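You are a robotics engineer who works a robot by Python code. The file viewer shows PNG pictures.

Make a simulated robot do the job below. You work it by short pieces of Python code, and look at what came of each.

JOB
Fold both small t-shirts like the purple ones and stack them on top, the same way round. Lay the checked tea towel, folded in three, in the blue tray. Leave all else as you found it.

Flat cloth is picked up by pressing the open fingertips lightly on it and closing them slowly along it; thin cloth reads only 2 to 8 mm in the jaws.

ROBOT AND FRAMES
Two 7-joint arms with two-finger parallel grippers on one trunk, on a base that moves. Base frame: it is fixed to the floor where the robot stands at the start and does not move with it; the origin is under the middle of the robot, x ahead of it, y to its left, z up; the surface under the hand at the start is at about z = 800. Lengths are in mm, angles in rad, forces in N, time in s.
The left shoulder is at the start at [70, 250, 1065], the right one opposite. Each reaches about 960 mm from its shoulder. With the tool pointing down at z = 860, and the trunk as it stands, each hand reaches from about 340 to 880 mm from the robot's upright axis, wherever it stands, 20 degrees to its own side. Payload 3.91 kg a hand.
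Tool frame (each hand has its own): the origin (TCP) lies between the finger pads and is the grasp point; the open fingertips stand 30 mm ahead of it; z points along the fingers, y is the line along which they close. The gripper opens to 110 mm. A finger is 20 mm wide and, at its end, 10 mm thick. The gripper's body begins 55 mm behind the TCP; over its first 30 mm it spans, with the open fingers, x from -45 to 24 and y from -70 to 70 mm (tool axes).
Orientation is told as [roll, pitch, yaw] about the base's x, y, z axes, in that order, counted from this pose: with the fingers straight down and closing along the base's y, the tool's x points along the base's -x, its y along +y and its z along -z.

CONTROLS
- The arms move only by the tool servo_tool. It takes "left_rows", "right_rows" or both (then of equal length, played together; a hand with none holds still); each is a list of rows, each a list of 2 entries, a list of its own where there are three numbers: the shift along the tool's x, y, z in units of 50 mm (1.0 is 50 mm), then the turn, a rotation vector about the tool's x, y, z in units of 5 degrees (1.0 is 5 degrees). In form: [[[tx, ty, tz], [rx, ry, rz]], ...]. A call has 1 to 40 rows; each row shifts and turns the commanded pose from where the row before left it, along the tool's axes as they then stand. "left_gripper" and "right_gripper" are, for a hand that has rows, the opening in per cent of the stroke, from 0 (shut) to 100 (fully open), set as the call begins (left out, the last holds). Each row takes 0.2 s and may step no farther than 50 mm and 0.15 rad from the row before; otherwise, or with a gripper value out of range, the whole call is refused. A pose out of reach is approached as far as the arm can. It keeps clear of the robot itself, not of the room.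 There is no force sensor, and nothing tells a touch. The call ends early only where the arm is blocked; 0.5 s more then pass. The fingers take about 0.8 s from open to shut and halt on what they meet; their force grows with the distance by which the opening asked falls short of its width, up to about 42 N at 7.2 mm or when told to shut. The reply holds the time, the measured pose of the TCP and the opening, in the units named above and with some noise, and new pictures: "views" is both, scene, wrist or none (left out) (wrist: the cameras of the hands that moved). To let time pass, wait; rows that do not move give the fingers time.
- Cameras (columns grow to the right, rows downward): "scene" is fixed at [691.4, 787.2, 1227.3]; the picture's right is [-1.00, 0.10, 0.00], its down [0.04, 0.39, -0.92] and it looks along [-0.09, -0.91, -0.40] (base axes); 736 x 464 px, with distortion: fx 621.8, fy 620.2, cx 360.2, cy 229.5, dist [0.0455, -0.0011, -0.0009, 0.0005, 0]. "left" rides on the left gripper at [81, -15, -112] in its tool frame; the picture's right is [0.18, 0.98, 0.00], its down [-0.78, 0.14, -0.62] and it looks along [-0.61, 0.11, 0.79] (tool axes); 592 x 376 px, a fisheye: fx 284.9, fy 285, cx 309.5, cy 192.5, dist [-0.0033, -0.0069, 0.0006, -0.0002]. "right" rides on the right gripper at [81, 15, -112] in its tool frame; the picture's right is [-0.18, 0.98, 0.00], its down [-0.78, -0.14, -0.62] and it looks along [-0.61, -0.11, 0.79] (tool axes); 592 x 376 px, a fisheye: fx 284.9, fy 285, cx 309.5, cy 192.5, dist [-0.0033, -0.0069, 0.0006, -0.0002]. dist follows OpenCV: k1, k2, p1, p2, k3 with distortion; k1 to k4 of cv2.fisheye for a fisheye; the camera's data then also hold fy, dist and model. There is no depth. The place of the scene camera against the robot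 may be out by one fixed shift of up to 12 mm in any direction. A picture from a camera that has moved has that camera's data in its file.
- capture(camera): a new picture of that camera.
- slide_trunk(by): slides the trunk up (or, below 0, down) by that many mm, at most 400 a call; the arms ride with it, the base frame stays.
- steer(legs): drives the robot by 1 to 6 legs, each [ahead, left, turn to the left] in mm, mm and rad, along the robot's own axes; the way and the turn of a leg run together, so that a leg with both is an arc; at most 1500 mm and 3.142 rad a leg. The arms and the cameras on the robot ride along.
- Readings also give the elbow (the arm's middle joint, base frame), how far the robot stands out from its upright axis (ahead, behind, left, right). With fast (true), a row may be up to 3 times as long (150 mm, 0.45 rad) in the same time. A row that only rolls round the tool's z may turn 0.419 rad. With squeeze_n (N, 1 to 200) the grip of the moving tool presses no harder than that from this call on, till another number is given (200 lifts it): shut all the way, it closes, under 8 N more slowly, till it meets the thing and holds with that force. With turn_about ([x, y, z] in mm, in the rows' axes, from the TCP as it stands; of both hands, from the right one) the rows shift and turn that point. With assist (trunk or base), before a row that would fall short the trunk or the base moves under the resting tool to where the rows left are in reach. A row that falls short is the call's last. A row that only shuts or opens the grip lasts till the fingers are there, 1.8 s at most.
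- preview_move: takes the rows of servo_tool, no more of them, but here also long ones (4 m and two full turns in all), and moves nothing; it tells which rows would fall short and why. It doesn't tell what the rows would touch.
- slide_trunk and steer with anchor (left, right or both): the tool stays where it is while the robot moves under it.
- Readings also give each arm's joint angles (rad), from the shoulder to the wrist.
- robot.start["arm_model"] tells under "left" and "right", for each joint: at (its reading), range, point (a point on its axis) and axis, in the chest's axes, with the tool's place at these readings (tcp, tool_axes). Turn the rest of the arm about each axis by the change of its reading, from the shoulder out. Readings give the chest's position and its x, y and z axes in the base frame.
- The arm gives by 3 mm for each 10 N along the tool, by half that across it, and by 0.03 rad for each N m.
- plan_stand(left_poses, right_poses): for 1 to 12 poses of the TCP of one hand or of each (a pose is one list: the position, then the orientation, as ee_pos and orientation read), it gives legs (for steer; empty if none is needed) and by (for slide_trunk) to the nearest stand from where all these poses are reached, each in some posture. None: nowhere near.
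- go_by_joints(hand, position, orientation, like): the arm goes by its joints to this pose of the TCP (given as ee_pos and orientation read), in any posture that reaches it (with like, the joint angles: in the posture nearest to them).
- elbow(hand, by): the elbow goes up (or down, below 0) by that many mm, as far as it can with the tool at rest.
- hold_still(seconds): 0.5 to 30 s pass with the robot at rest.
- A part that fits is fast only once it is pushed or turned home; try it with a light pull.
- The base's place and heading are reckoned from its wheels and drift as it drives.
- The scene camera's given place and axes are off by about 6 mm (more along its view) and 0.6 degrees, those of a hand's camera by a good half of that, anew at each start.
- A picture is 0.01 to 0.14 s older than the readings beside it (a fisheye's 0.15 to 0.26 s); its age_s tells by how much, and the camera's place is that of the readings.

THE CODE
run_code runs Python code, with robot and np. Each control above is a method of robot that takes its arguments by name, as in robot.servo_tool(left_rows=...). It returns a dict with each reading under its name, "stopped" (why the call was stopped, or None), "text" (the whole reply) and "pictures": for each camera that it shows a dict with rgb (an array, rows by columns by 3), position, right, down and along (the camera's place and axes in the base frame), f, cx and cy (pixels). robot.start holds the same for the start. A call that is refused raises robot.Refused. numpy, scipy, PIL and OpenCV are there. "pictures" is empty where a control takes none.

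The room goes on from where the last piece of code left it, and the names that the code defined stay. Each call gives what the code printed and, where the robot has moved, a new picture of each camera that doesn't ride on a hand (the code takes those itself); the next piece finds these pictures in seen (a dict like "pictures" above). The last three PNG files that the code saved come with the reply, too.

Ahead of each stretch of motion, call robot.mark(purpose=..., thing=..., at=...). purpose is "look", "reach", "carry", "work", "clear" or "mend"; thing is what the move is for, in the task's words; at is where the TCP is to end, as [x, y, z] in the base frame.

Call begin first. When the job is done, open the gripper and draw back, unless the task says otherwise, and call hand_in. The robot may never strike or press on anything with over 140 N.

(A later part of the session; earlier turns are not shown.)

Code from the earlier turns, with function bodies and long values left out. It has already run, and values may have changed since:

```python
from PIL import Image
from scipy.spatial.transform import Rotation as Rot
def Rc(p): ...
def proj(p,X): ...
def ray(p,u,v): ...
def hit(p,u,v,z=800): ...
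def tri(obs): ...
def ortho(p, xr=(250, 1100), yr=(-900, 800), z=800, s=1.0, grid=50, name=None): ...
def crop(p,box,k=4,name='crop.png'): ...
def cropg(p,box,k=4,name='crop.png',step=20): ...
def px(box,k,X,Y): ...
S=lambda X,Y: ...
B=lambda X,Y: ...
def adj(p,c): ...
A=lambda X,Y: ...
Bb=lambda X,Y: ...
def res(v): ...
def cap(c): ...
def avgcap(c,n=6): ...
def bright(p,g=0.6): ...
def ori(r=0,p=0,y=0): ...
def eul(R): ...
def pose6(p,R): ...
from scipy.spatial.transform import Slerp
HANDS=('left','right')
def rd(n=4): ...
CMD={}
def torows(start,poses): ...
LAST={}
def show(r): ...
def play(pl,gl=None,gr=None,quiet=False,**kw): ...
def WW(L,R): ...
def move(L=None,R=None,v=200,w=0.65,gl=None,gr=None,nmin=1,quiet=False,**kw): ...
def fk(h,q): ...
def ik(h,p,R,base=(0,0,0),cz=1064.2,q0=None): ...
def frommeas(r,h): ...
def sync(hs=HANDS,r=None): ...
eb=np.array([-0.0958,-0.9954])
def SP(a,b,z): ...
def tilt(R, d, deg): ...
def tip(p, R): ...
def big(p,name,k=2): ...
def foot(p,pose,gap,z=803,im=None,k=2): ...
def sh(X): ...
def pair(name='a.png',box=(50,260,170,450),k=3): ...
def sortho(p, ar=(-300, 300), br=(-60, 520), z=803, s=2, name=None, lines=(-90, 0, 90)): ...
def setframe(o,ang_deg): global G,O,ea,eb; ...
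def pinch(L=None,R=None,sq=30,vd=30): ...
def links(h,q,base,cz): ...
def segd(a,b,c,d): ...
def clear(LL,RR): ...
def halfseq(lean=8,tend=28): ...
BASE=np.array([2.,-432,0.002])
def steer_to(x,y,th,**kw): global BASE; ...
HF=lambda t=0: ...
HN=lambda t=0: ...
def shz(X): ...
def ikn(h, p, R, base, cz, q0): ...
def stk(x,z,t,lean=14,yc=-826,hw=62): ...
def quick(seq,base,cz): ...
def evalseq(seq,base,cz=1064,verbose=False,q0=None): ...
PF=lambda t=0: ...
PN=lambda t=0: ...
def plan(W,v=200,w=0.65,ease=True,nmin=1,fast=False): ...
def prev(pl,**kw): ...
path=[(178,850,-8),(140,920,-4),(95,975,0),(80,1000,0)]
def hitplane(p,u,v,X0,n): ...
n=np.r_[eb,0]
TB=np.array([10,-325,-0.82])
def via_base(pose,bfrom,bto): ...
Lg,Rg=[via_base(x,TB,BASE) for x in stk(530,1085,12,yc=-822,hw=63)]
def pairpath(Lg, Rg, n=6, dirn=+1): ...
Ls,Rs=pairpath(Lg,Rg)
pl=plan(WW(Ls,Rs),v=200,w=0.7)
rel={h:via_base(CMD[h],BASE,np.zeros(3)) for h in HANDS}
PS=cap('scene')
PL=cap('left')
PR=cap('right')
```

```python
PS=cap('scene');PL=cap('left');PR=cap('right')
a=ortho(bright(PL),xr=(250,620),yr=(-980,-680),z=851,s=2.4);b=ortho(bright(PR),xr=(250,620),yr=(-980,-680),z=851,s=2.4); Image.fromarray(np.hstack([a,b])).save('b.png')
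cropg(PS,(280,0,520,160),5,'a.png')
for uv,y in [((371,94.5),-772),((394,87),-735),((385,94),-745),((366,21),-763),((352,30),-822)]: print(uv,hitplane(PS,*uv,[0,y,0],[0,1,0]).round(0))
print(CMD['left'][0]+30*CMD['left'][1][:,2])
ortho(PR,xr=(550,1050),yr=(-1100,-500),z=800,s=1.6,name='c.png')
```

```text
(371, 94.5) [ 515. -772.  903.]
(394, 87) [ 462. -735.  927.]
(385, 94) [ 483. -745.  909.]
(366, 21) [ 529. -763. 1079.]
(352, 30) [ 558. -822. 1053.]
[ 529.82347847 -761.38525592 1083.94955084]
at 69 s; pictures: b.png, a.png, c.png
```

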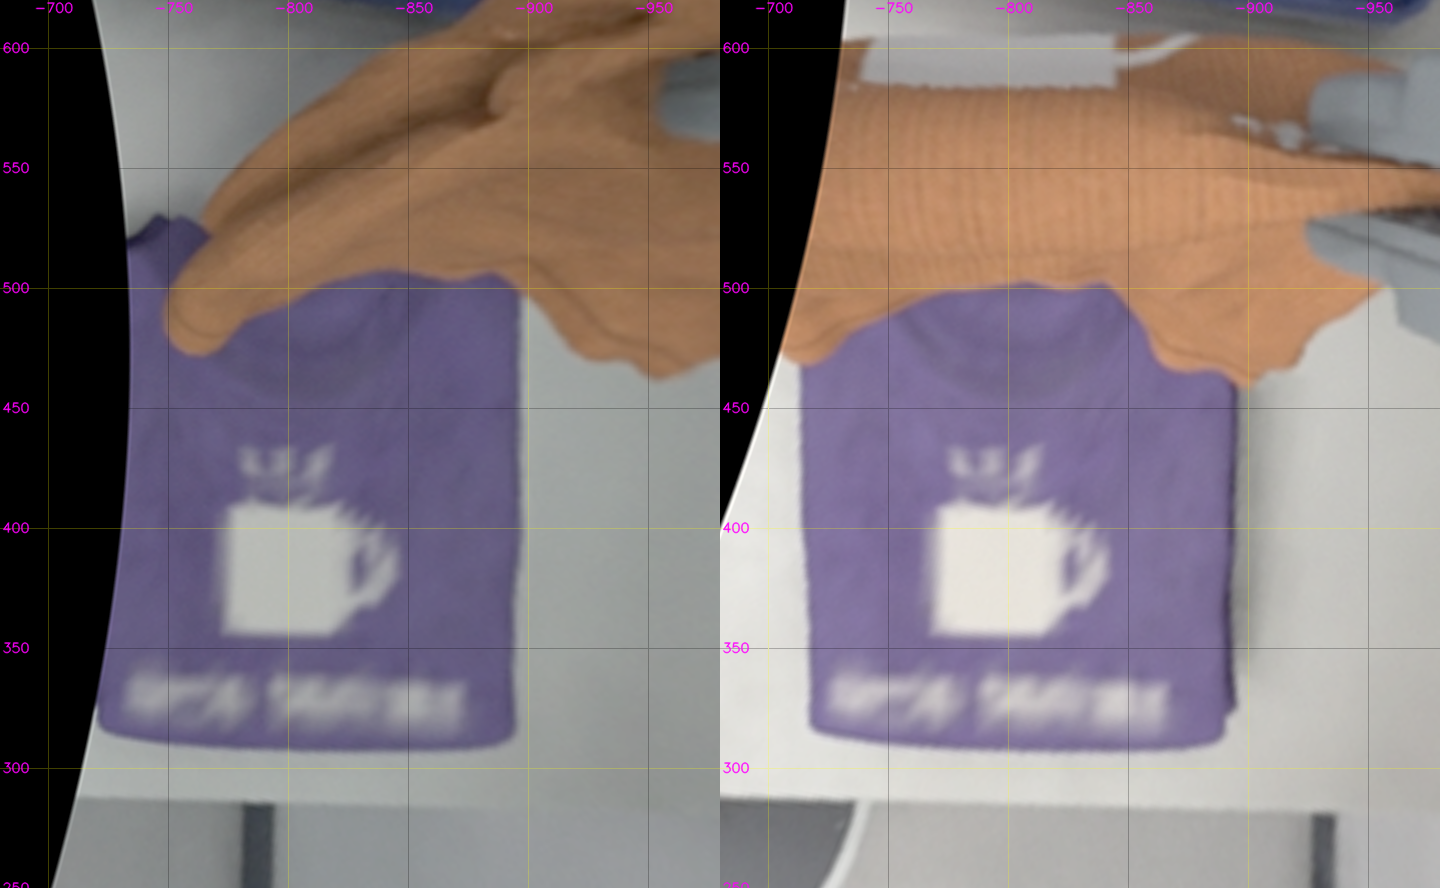

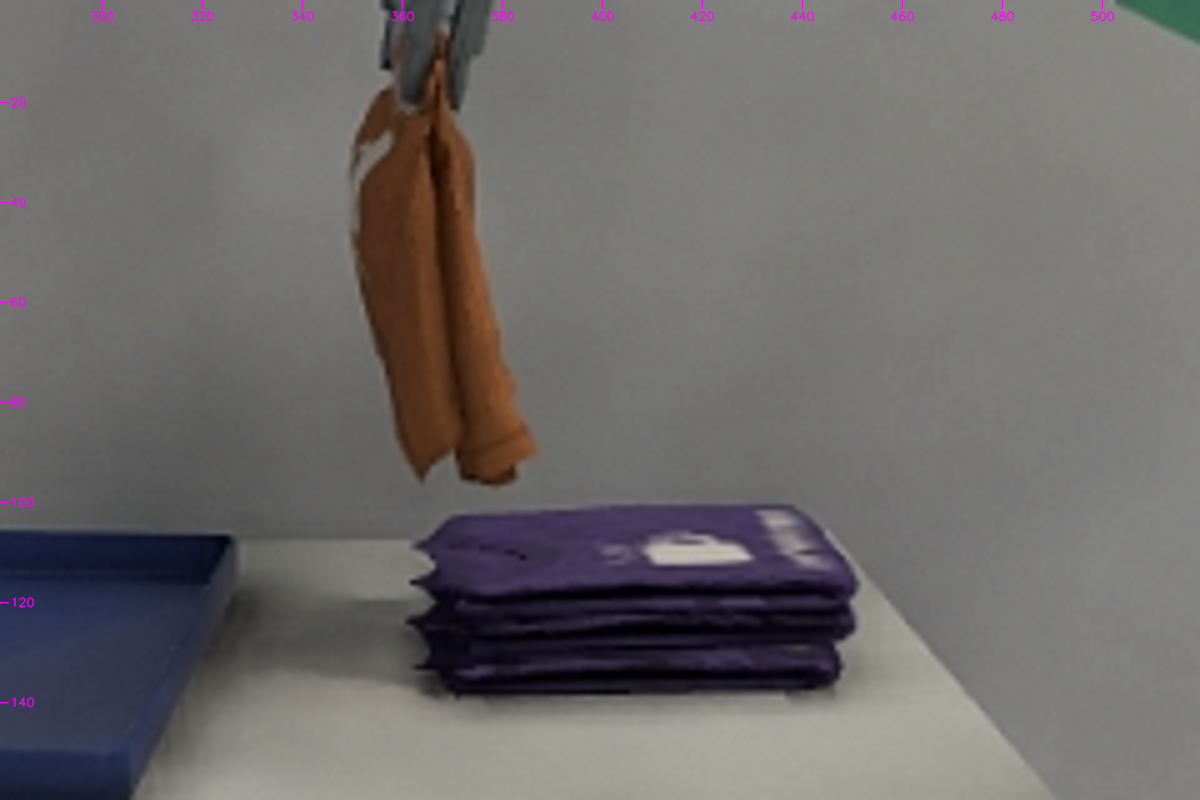

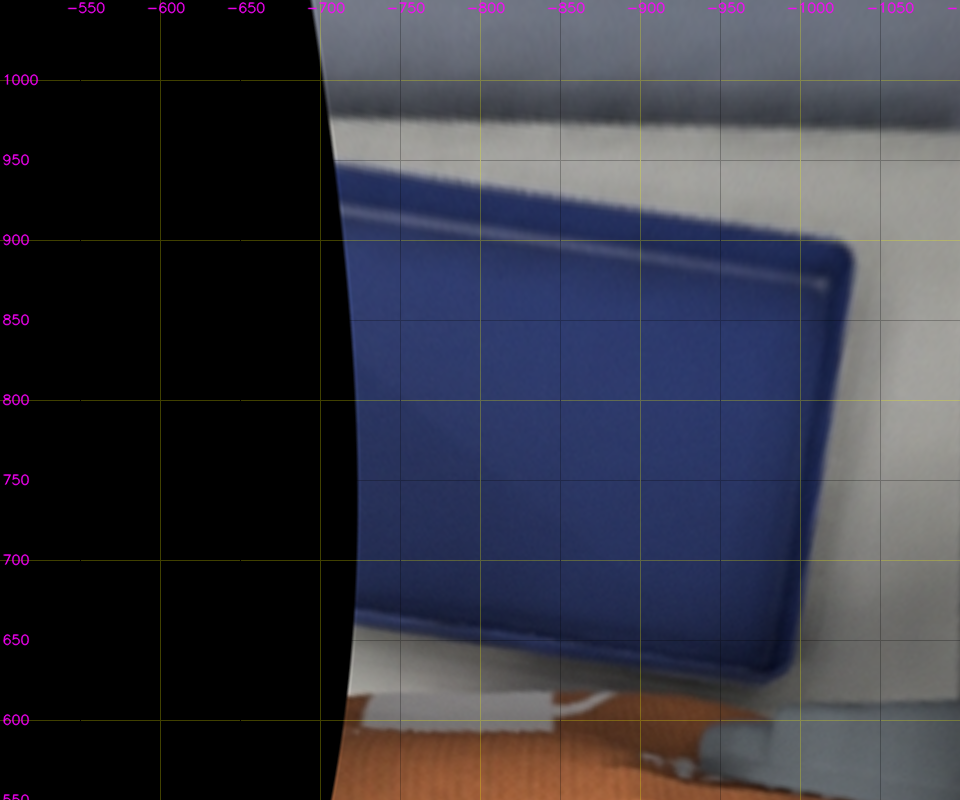

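```python
YC=-806
def stkpath(pts,yc=None,hw=63):
    S_=[stk(x,z,t,yc=yc or YC,hw=hw) for x,z,t in pts]; return [a for a,b in S_],[b for a,b in S_]
Ls,Rs=stkpath([(565,1062,22),(556,1040,25),(510,1031,28),(455,1008,31)])
pl=plan(WW(Ls,Rs),v=90)
if prev(pl):
    play(pl); print(LAST['r']['right_elbow'])
    PS=cap('scene');PL=cap('left');PR=cap('right'); big(PL,'b.png'); big(PR,'c.png'); cropg(PS,(280,0,520,160),5,'a.png')
```

```text
11 rows: every row is in reach
left [ 442.8 -734.7 1033.9] [ 31.9 -11.7 -97.2] gap 7.4 cmd [ 440.  -735.7 1033. ] q [2.04, 0.258, -2.026, 1.864, 1.354, -1.349, 0.796]
right [ 442.8 -876.7 1033.4] [ 31.7  11.9 -82.8] gap 7.6 cmd [ 440.  -876.3 1033. ] q [1.393, 0.508, -1.222, 1.459, -1.552, 1.258, -1.567]
t 72.5 stopped None base [8.7, -329.1, -0.822] chest [11.6, -327.9, 1168.8]
[-13.8, -926.9, 1111.1]
at 73 s; pictures: scene, b.png, c.png, a.png
```

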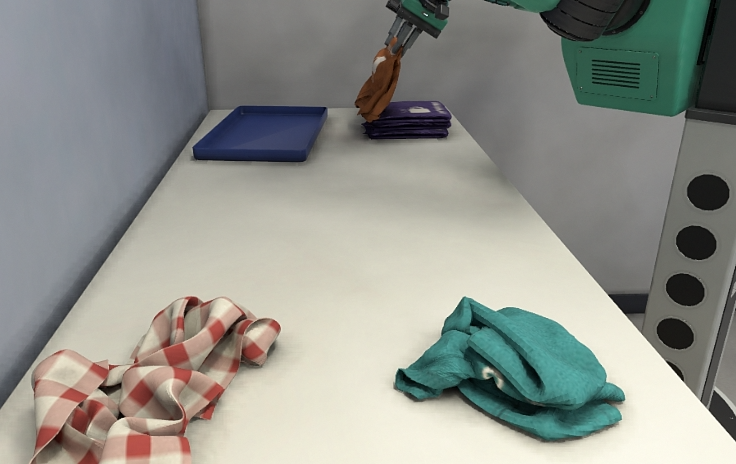

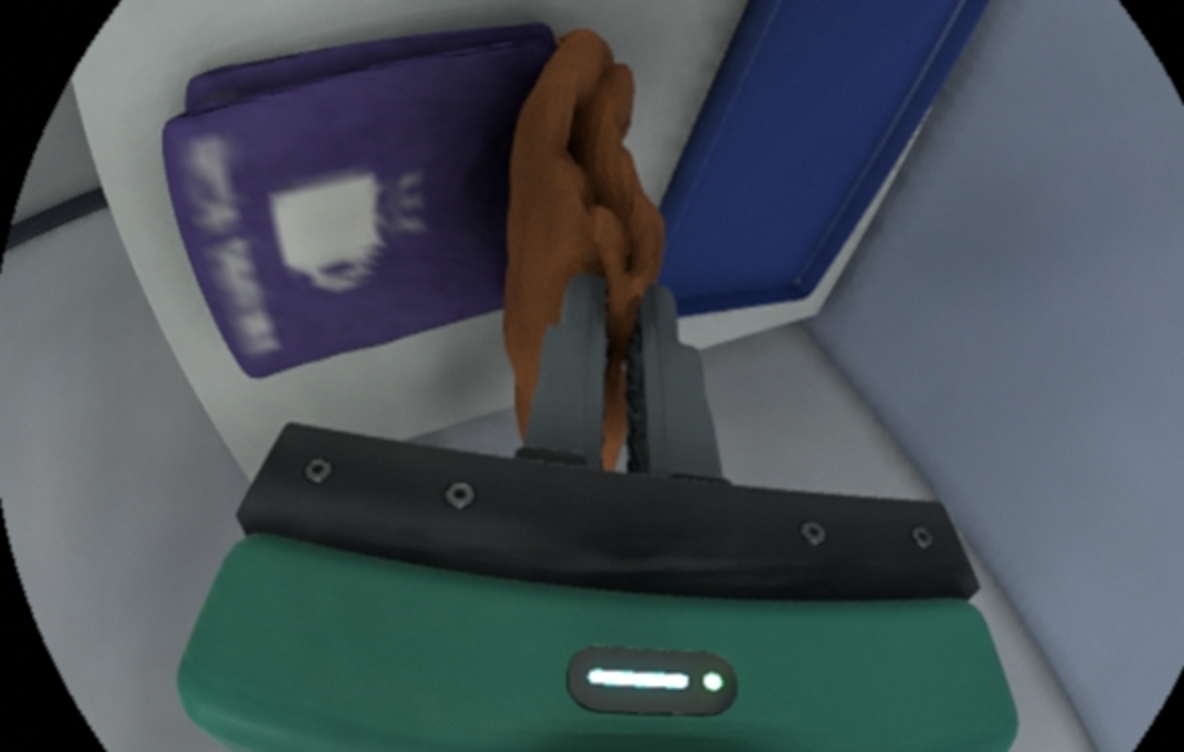

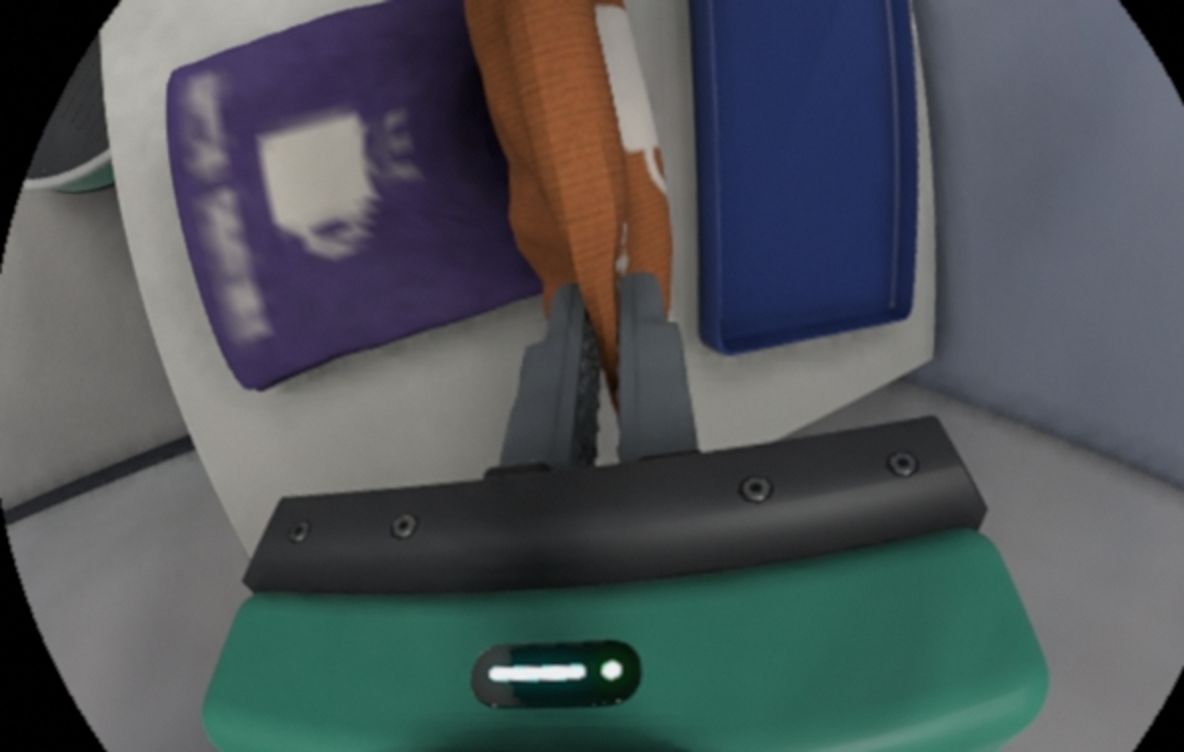

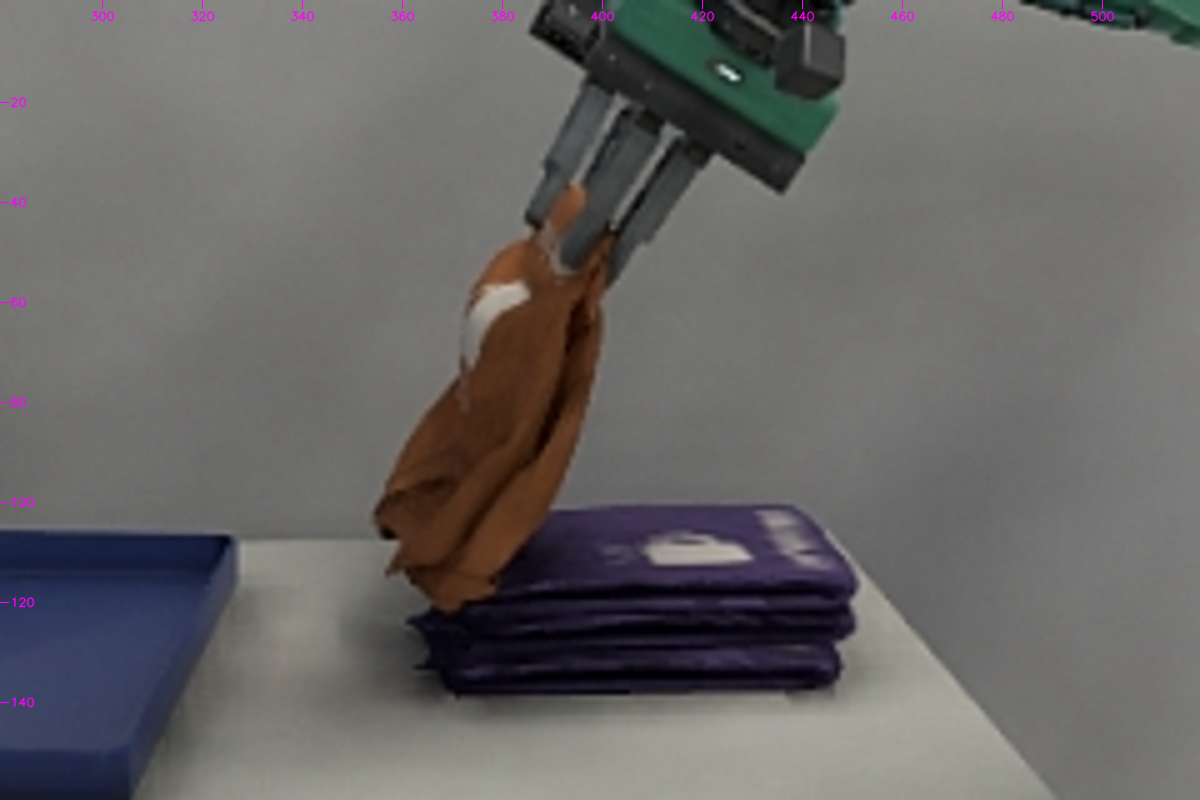

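```python
Ls,Rs=stkpath([(398,962,35),(356,915,38),(333,876,41)])
pl=plan(WW(Ls,Rs),v=100)
print(evalseq(list(zip(Ls,Rs)),BASE,1168))
if prev(pl):
    play(pl); print(LAST['r']['right_elbow'])
    PS=cap('scene');PL=cap('left');PR=cap('right'); big(PL,'b.png'); big(PR,'c.png'); cropg(PS,(320,40,520,160),6,'a.png')
```

```text
(37, 0.1, -951)
11 rows: every row is in reach
left [ 314.9 -734.2  897.8] [ 42.3 -10.3 -99.6] gap 7.5 cmd [ 313.9 -735.7  898. ] q [1.843, -0.143, -2.154, 1.84, 1.173, -1.492, 1.215]
right [ 313.9 -874.5  899.6] [ 42.1  10.5 -80.6] gap 7.7 cmd [ 313.9 -876.3  898. ] q [1.042, 0.867, -1.203, 1.815, -1.641, 0.892, -1.698]
t 75.2 stopped None base [8.8, -329.1, -0.822] chest [12.3, -328.3, 1166.6]
[-179.8, -921.7, 1034.8]
at 75 s; pictures: scene, b.png, c.png, a.png
```

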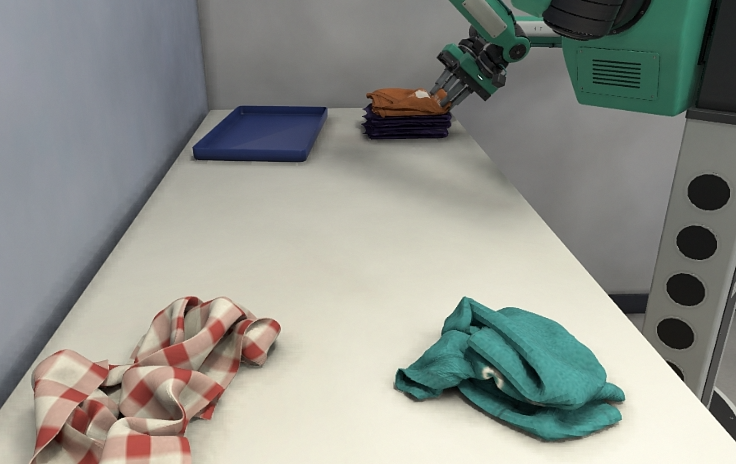

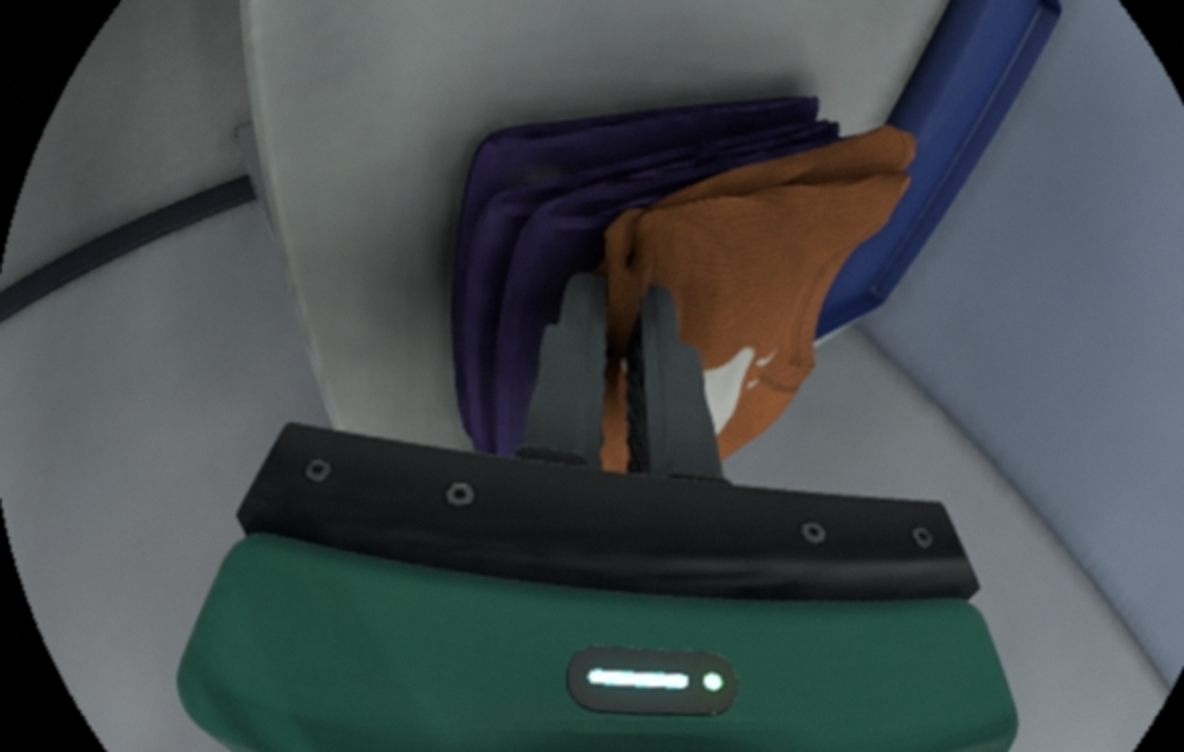

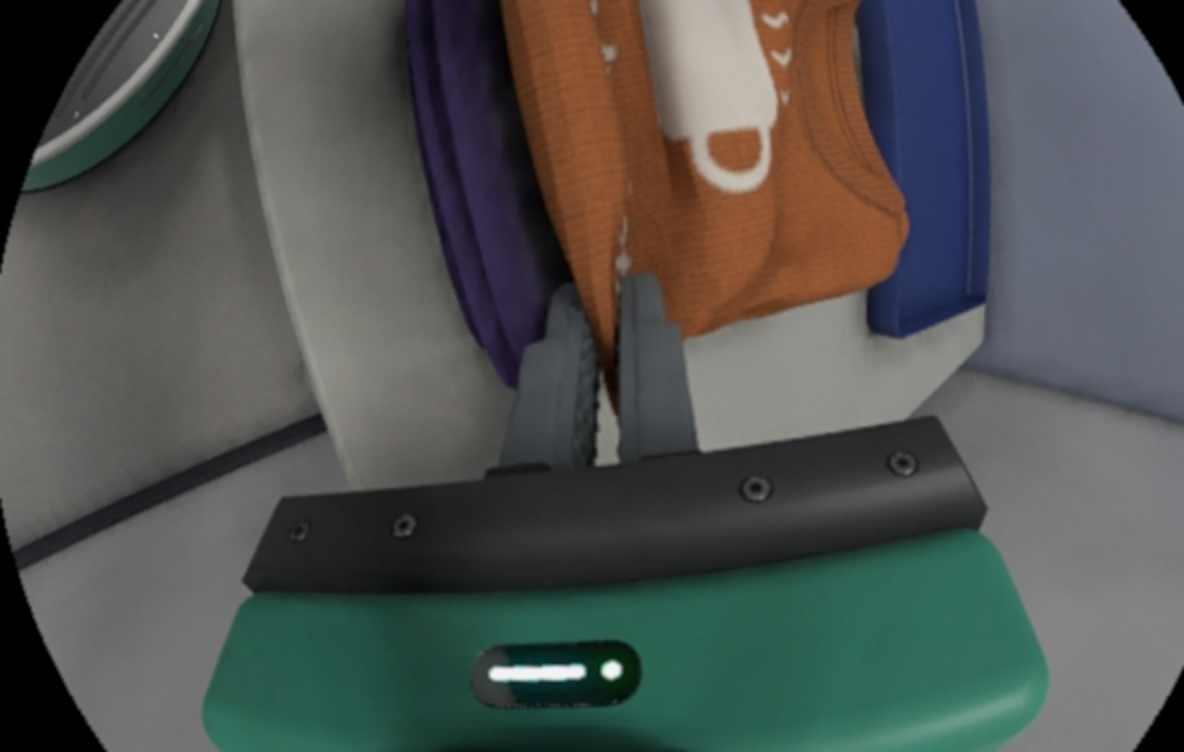

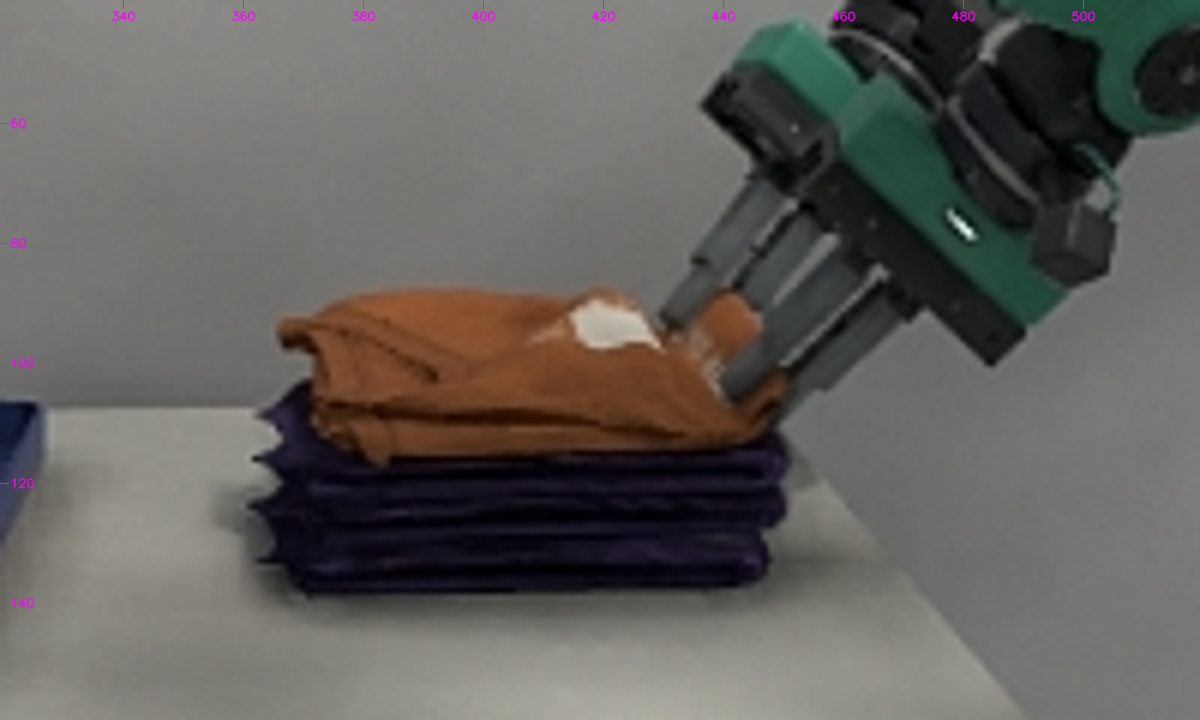

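```python
robot.mark(purpose="clear",thing="orange t-shirt",at=[290,-736,1000])
Ls,Rs=stkpath([(333,879,41)]); move(L=Ls,R=Rs,gl=32,gr=32,nmin=2,quiet=True)
Ls,Rs=stkpath([(300,903,40),(285,945,30),(320,1010,12)])
pl=plan(WW(Ls,Rs),v=[90,150,200])
print(evalseq(list(zip(Ls,Rs)),BASE,1168))
if prev(pl):
    play(pl); print(LAST['r']['right_elbow'])
    PS=cap('scene');PL=cap('left');PR=cap('right'); big(PL,'b.png'); cropg(PS,(320,40,520,160),6,'a.png')
    a=ortho(bright(PL),xr=(250,620),yr=(-980,-680),z=880,s=2.4);b=ortho(bright(PR),xr=(250,620),yr=(-980,-680),z=880,s=2.4); Image.fromarray(np.hstack([a,b])).save('c.png')
```

```text
(37, 0.0, -951)
8 rows: every row is in reach
left [ 312.3 -736.6 1040.9] [ 12.5 -13.5 -93.3] gap 32.6 cmd [ 313.9 -735.7 1038.5] q [1.922, 0.195, -1.773, 1.885, 1.532, -1.361, 0.916]
right [ 314.5 -876.9 1041. ] [ 12.4  13.6 -87.1] gap 31.5 cmd [ 313.9 -876.3 1038.5] q [1.449, 0.689, -1.248, 1.662, -1.433, 1.583, -1.445]
t 79.0 stopped None base [8.7, -329.1, -0.822] chest [11.8, -328.6, 1167.4]
[-83.4, -942.4, 1134.0]
at 79 s; pictures: scene, b.png, a.png, c.png
```

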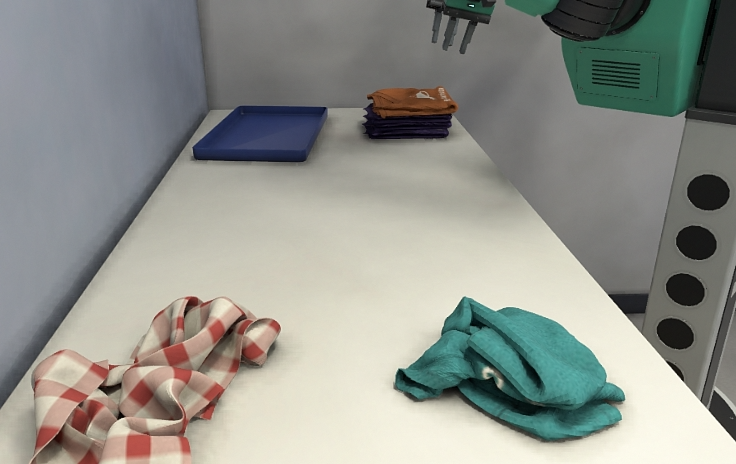

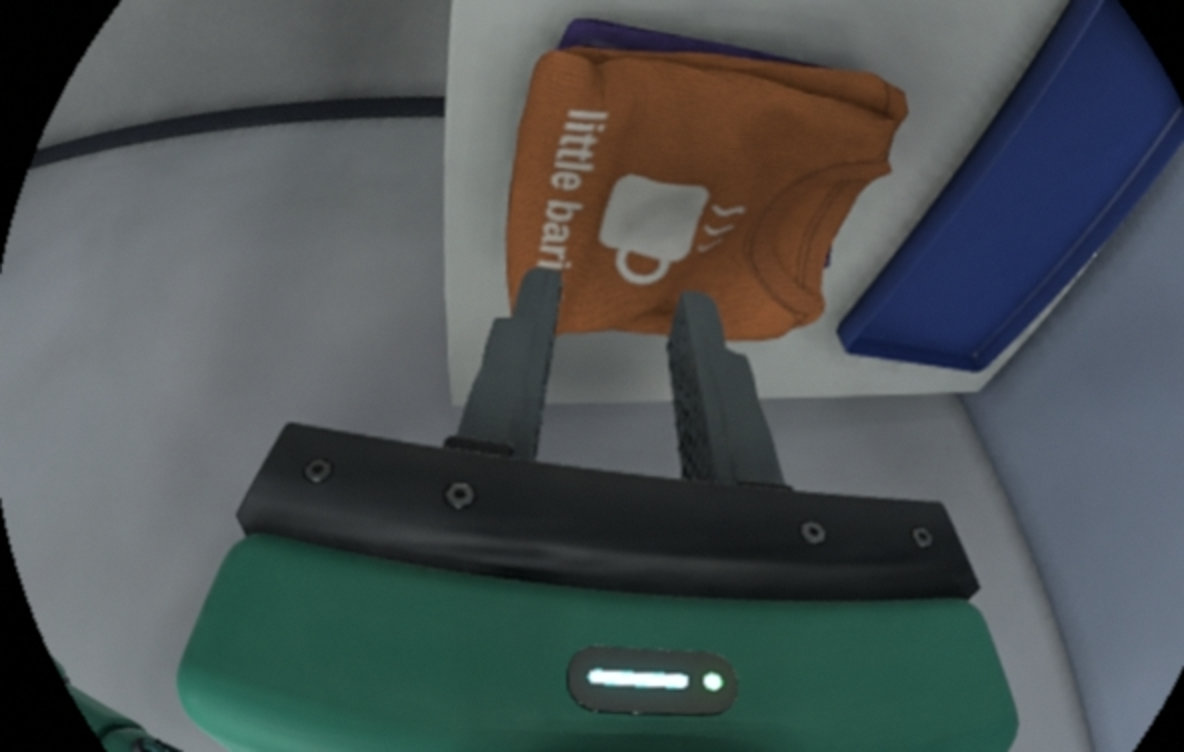

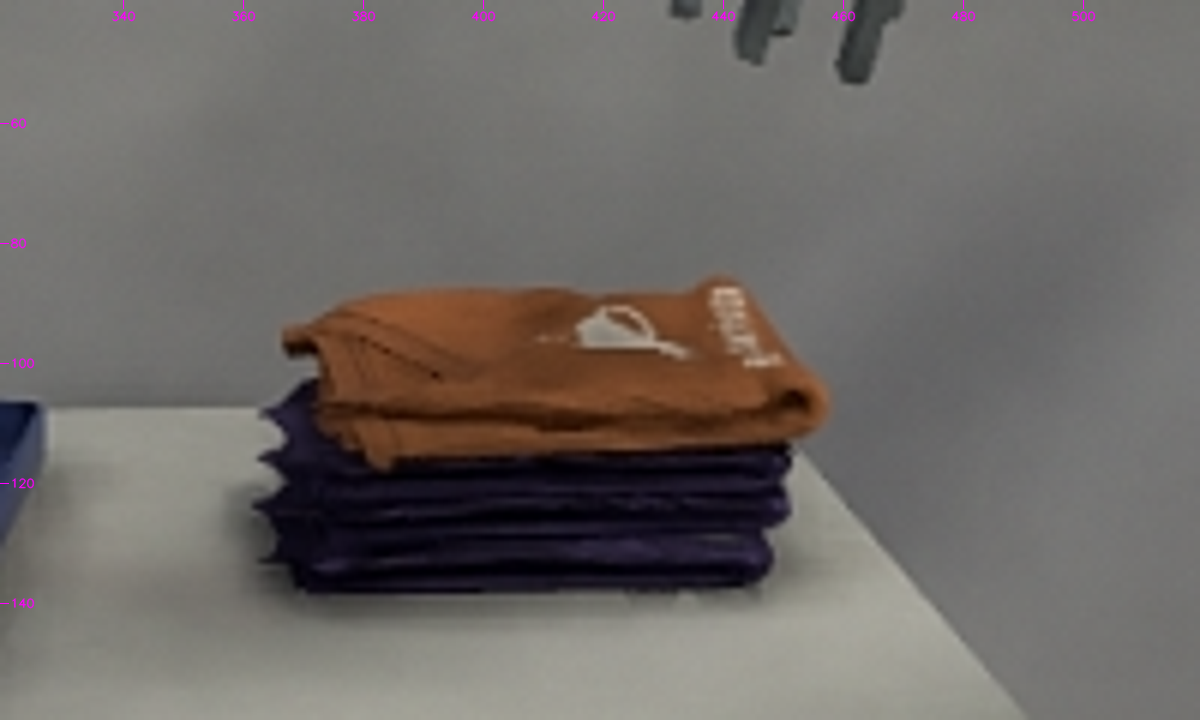

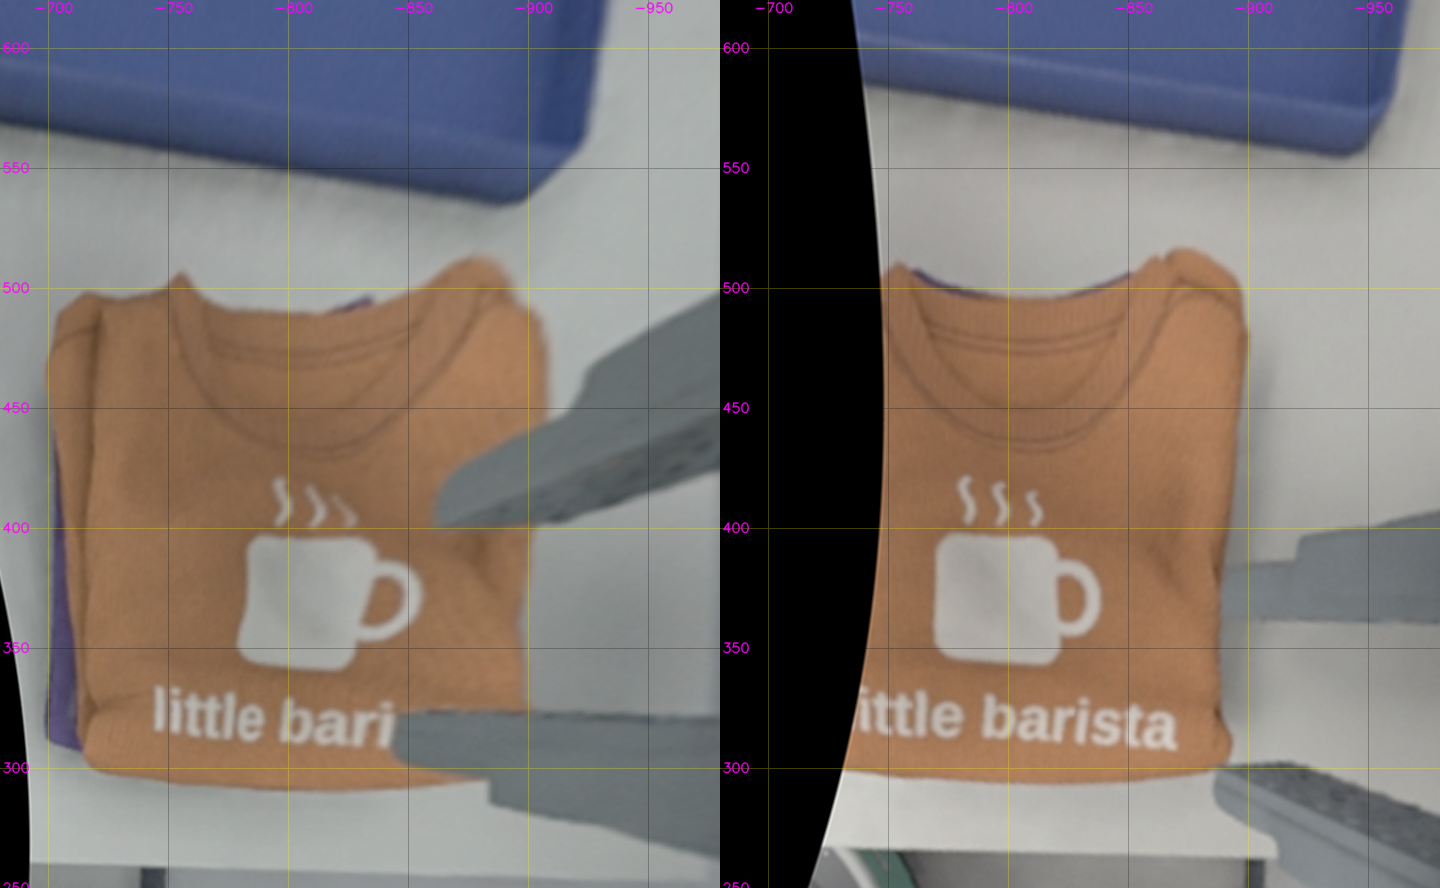

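```python
robot.mark(purpose="reach",thing="teal t-shirt",at=[420,330,1000])
steer_to(-30,170,0.0)
PS=cap('scene');PL=cap('left');PR=cap('right'); big(PL,'b.png'); big(PR,'c.png')
```

```text
left [ 479.8  113.1 1039.6] [ 12.4 -13.7 -45.2] gap 32.6 cmd [ 479.8  113.1 1039.6] q [1.92, 0.199, -1.772, 1.887, 1.531, -1.358, 0.916]
right [ 583.2   21.3 1040.4] [ 12.3  13.7 -39. ] gap 31.5 cmd [ 583.2   21.3 1040.4] q [1.449, 0.688, -1.248, 1.66, -1.433, 1.583, -1.445]
t 82.5 stopped None base [-35.0, 166.1, 0.012] chest [-26.9, 163.5, 1166.6]
at 83 s; pictures: scene, b.png, c.png
```

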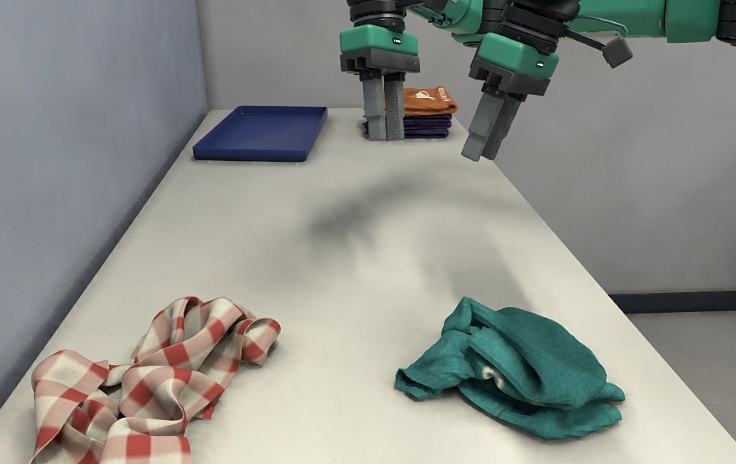

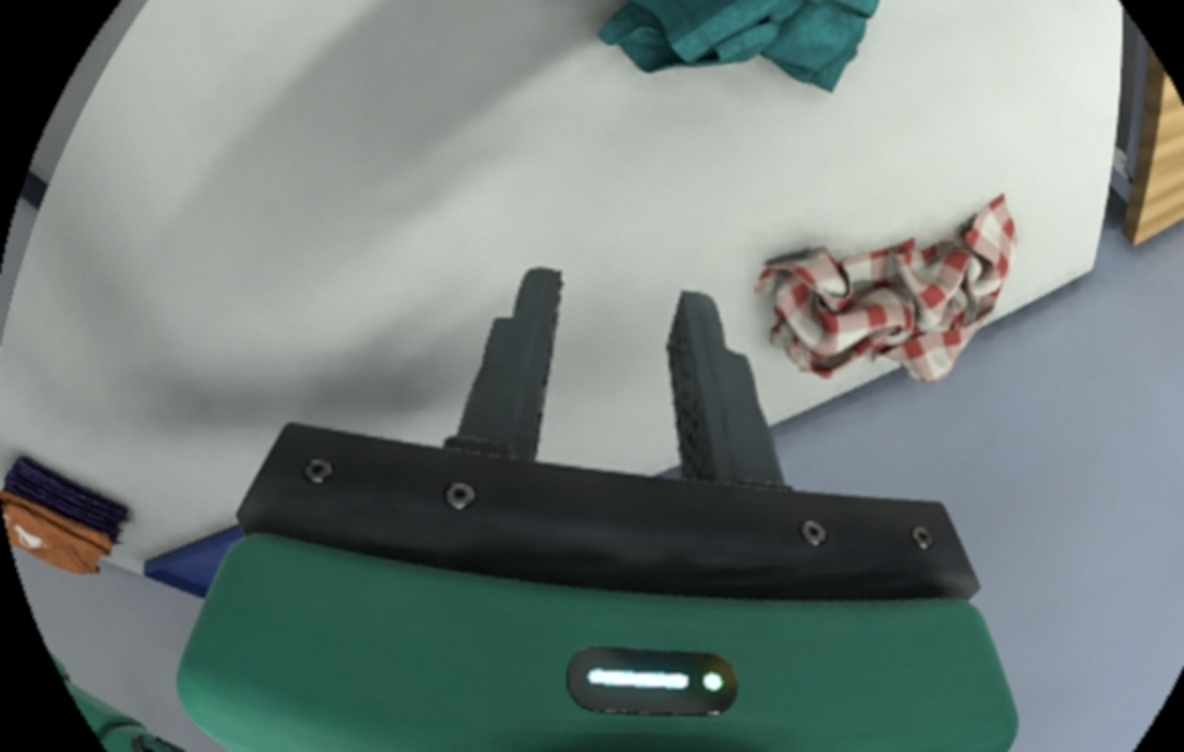

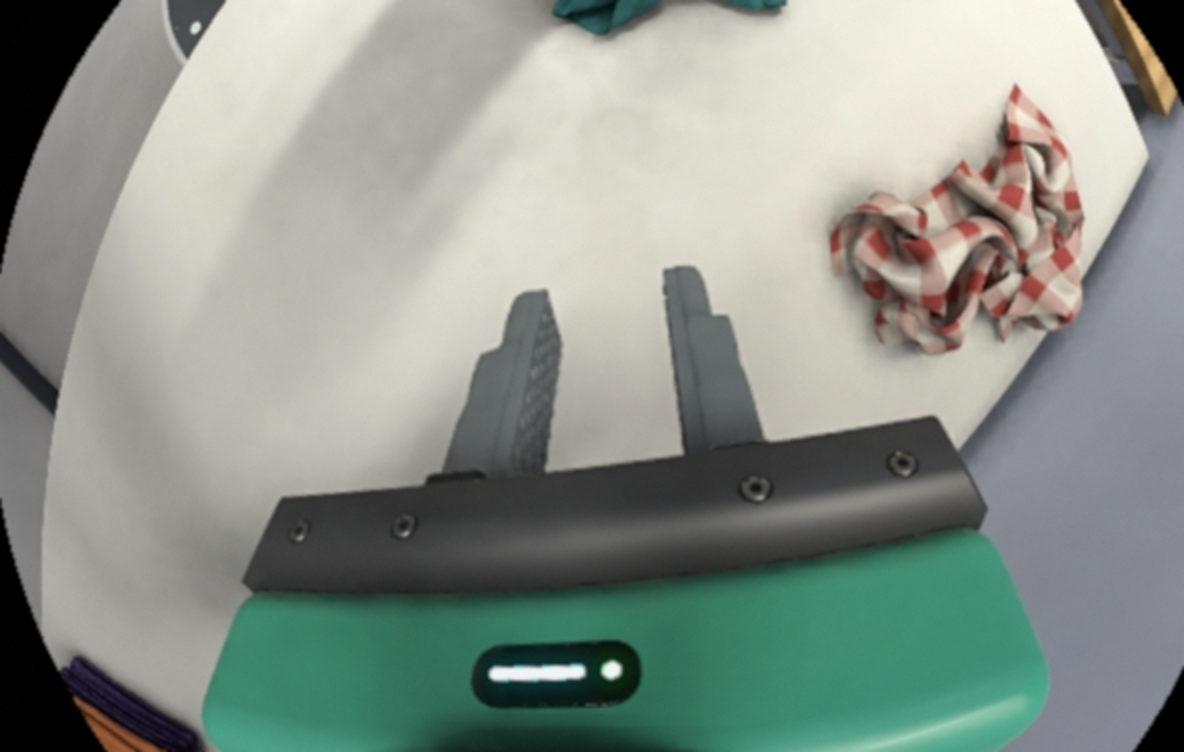

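```python
pl=plan(WW([([450,250,1020],ori(0,0,-70)),([420,345,965],ori(0,0,-85))],[([540,50,1010],ori(0,0,0)),([500,120,960],ori(0,0,40))]),v=220,w=0.72)
if prev(pl):
    play(pl,gl=40,gr=40)
    PS=avgcap('scene',3);PL=avgcap('left',4);PR=avgcap('right',4); big(bright(PL,0.75),'b.png',3); big(bright(PR,0.75),'c.png',3)
```

```text
12 rows: every row is in reach
left [418.8 346.4 966.8] [ -0.1  -0.2 -85. ] gap 40.4 cmd [420. 345. 965.] q [1.799, 0.813, -1.854, 2.199, 1.628, -1.384, -0.14]
right [499.  120.6 960.3] [ 0.1  0.1 40.2] gap 40.0 cmd [500. 120. 960.] q [1.435, 0.457, -1.443, 1.843, -1.672, 1.667, -2.457]
t 85.4 stopped None base [-35.0, 166.0, 0.012] chest [-27.6, 165.0, 1165.1]
at 85 s; pictures: scene, b.png, c.png
```

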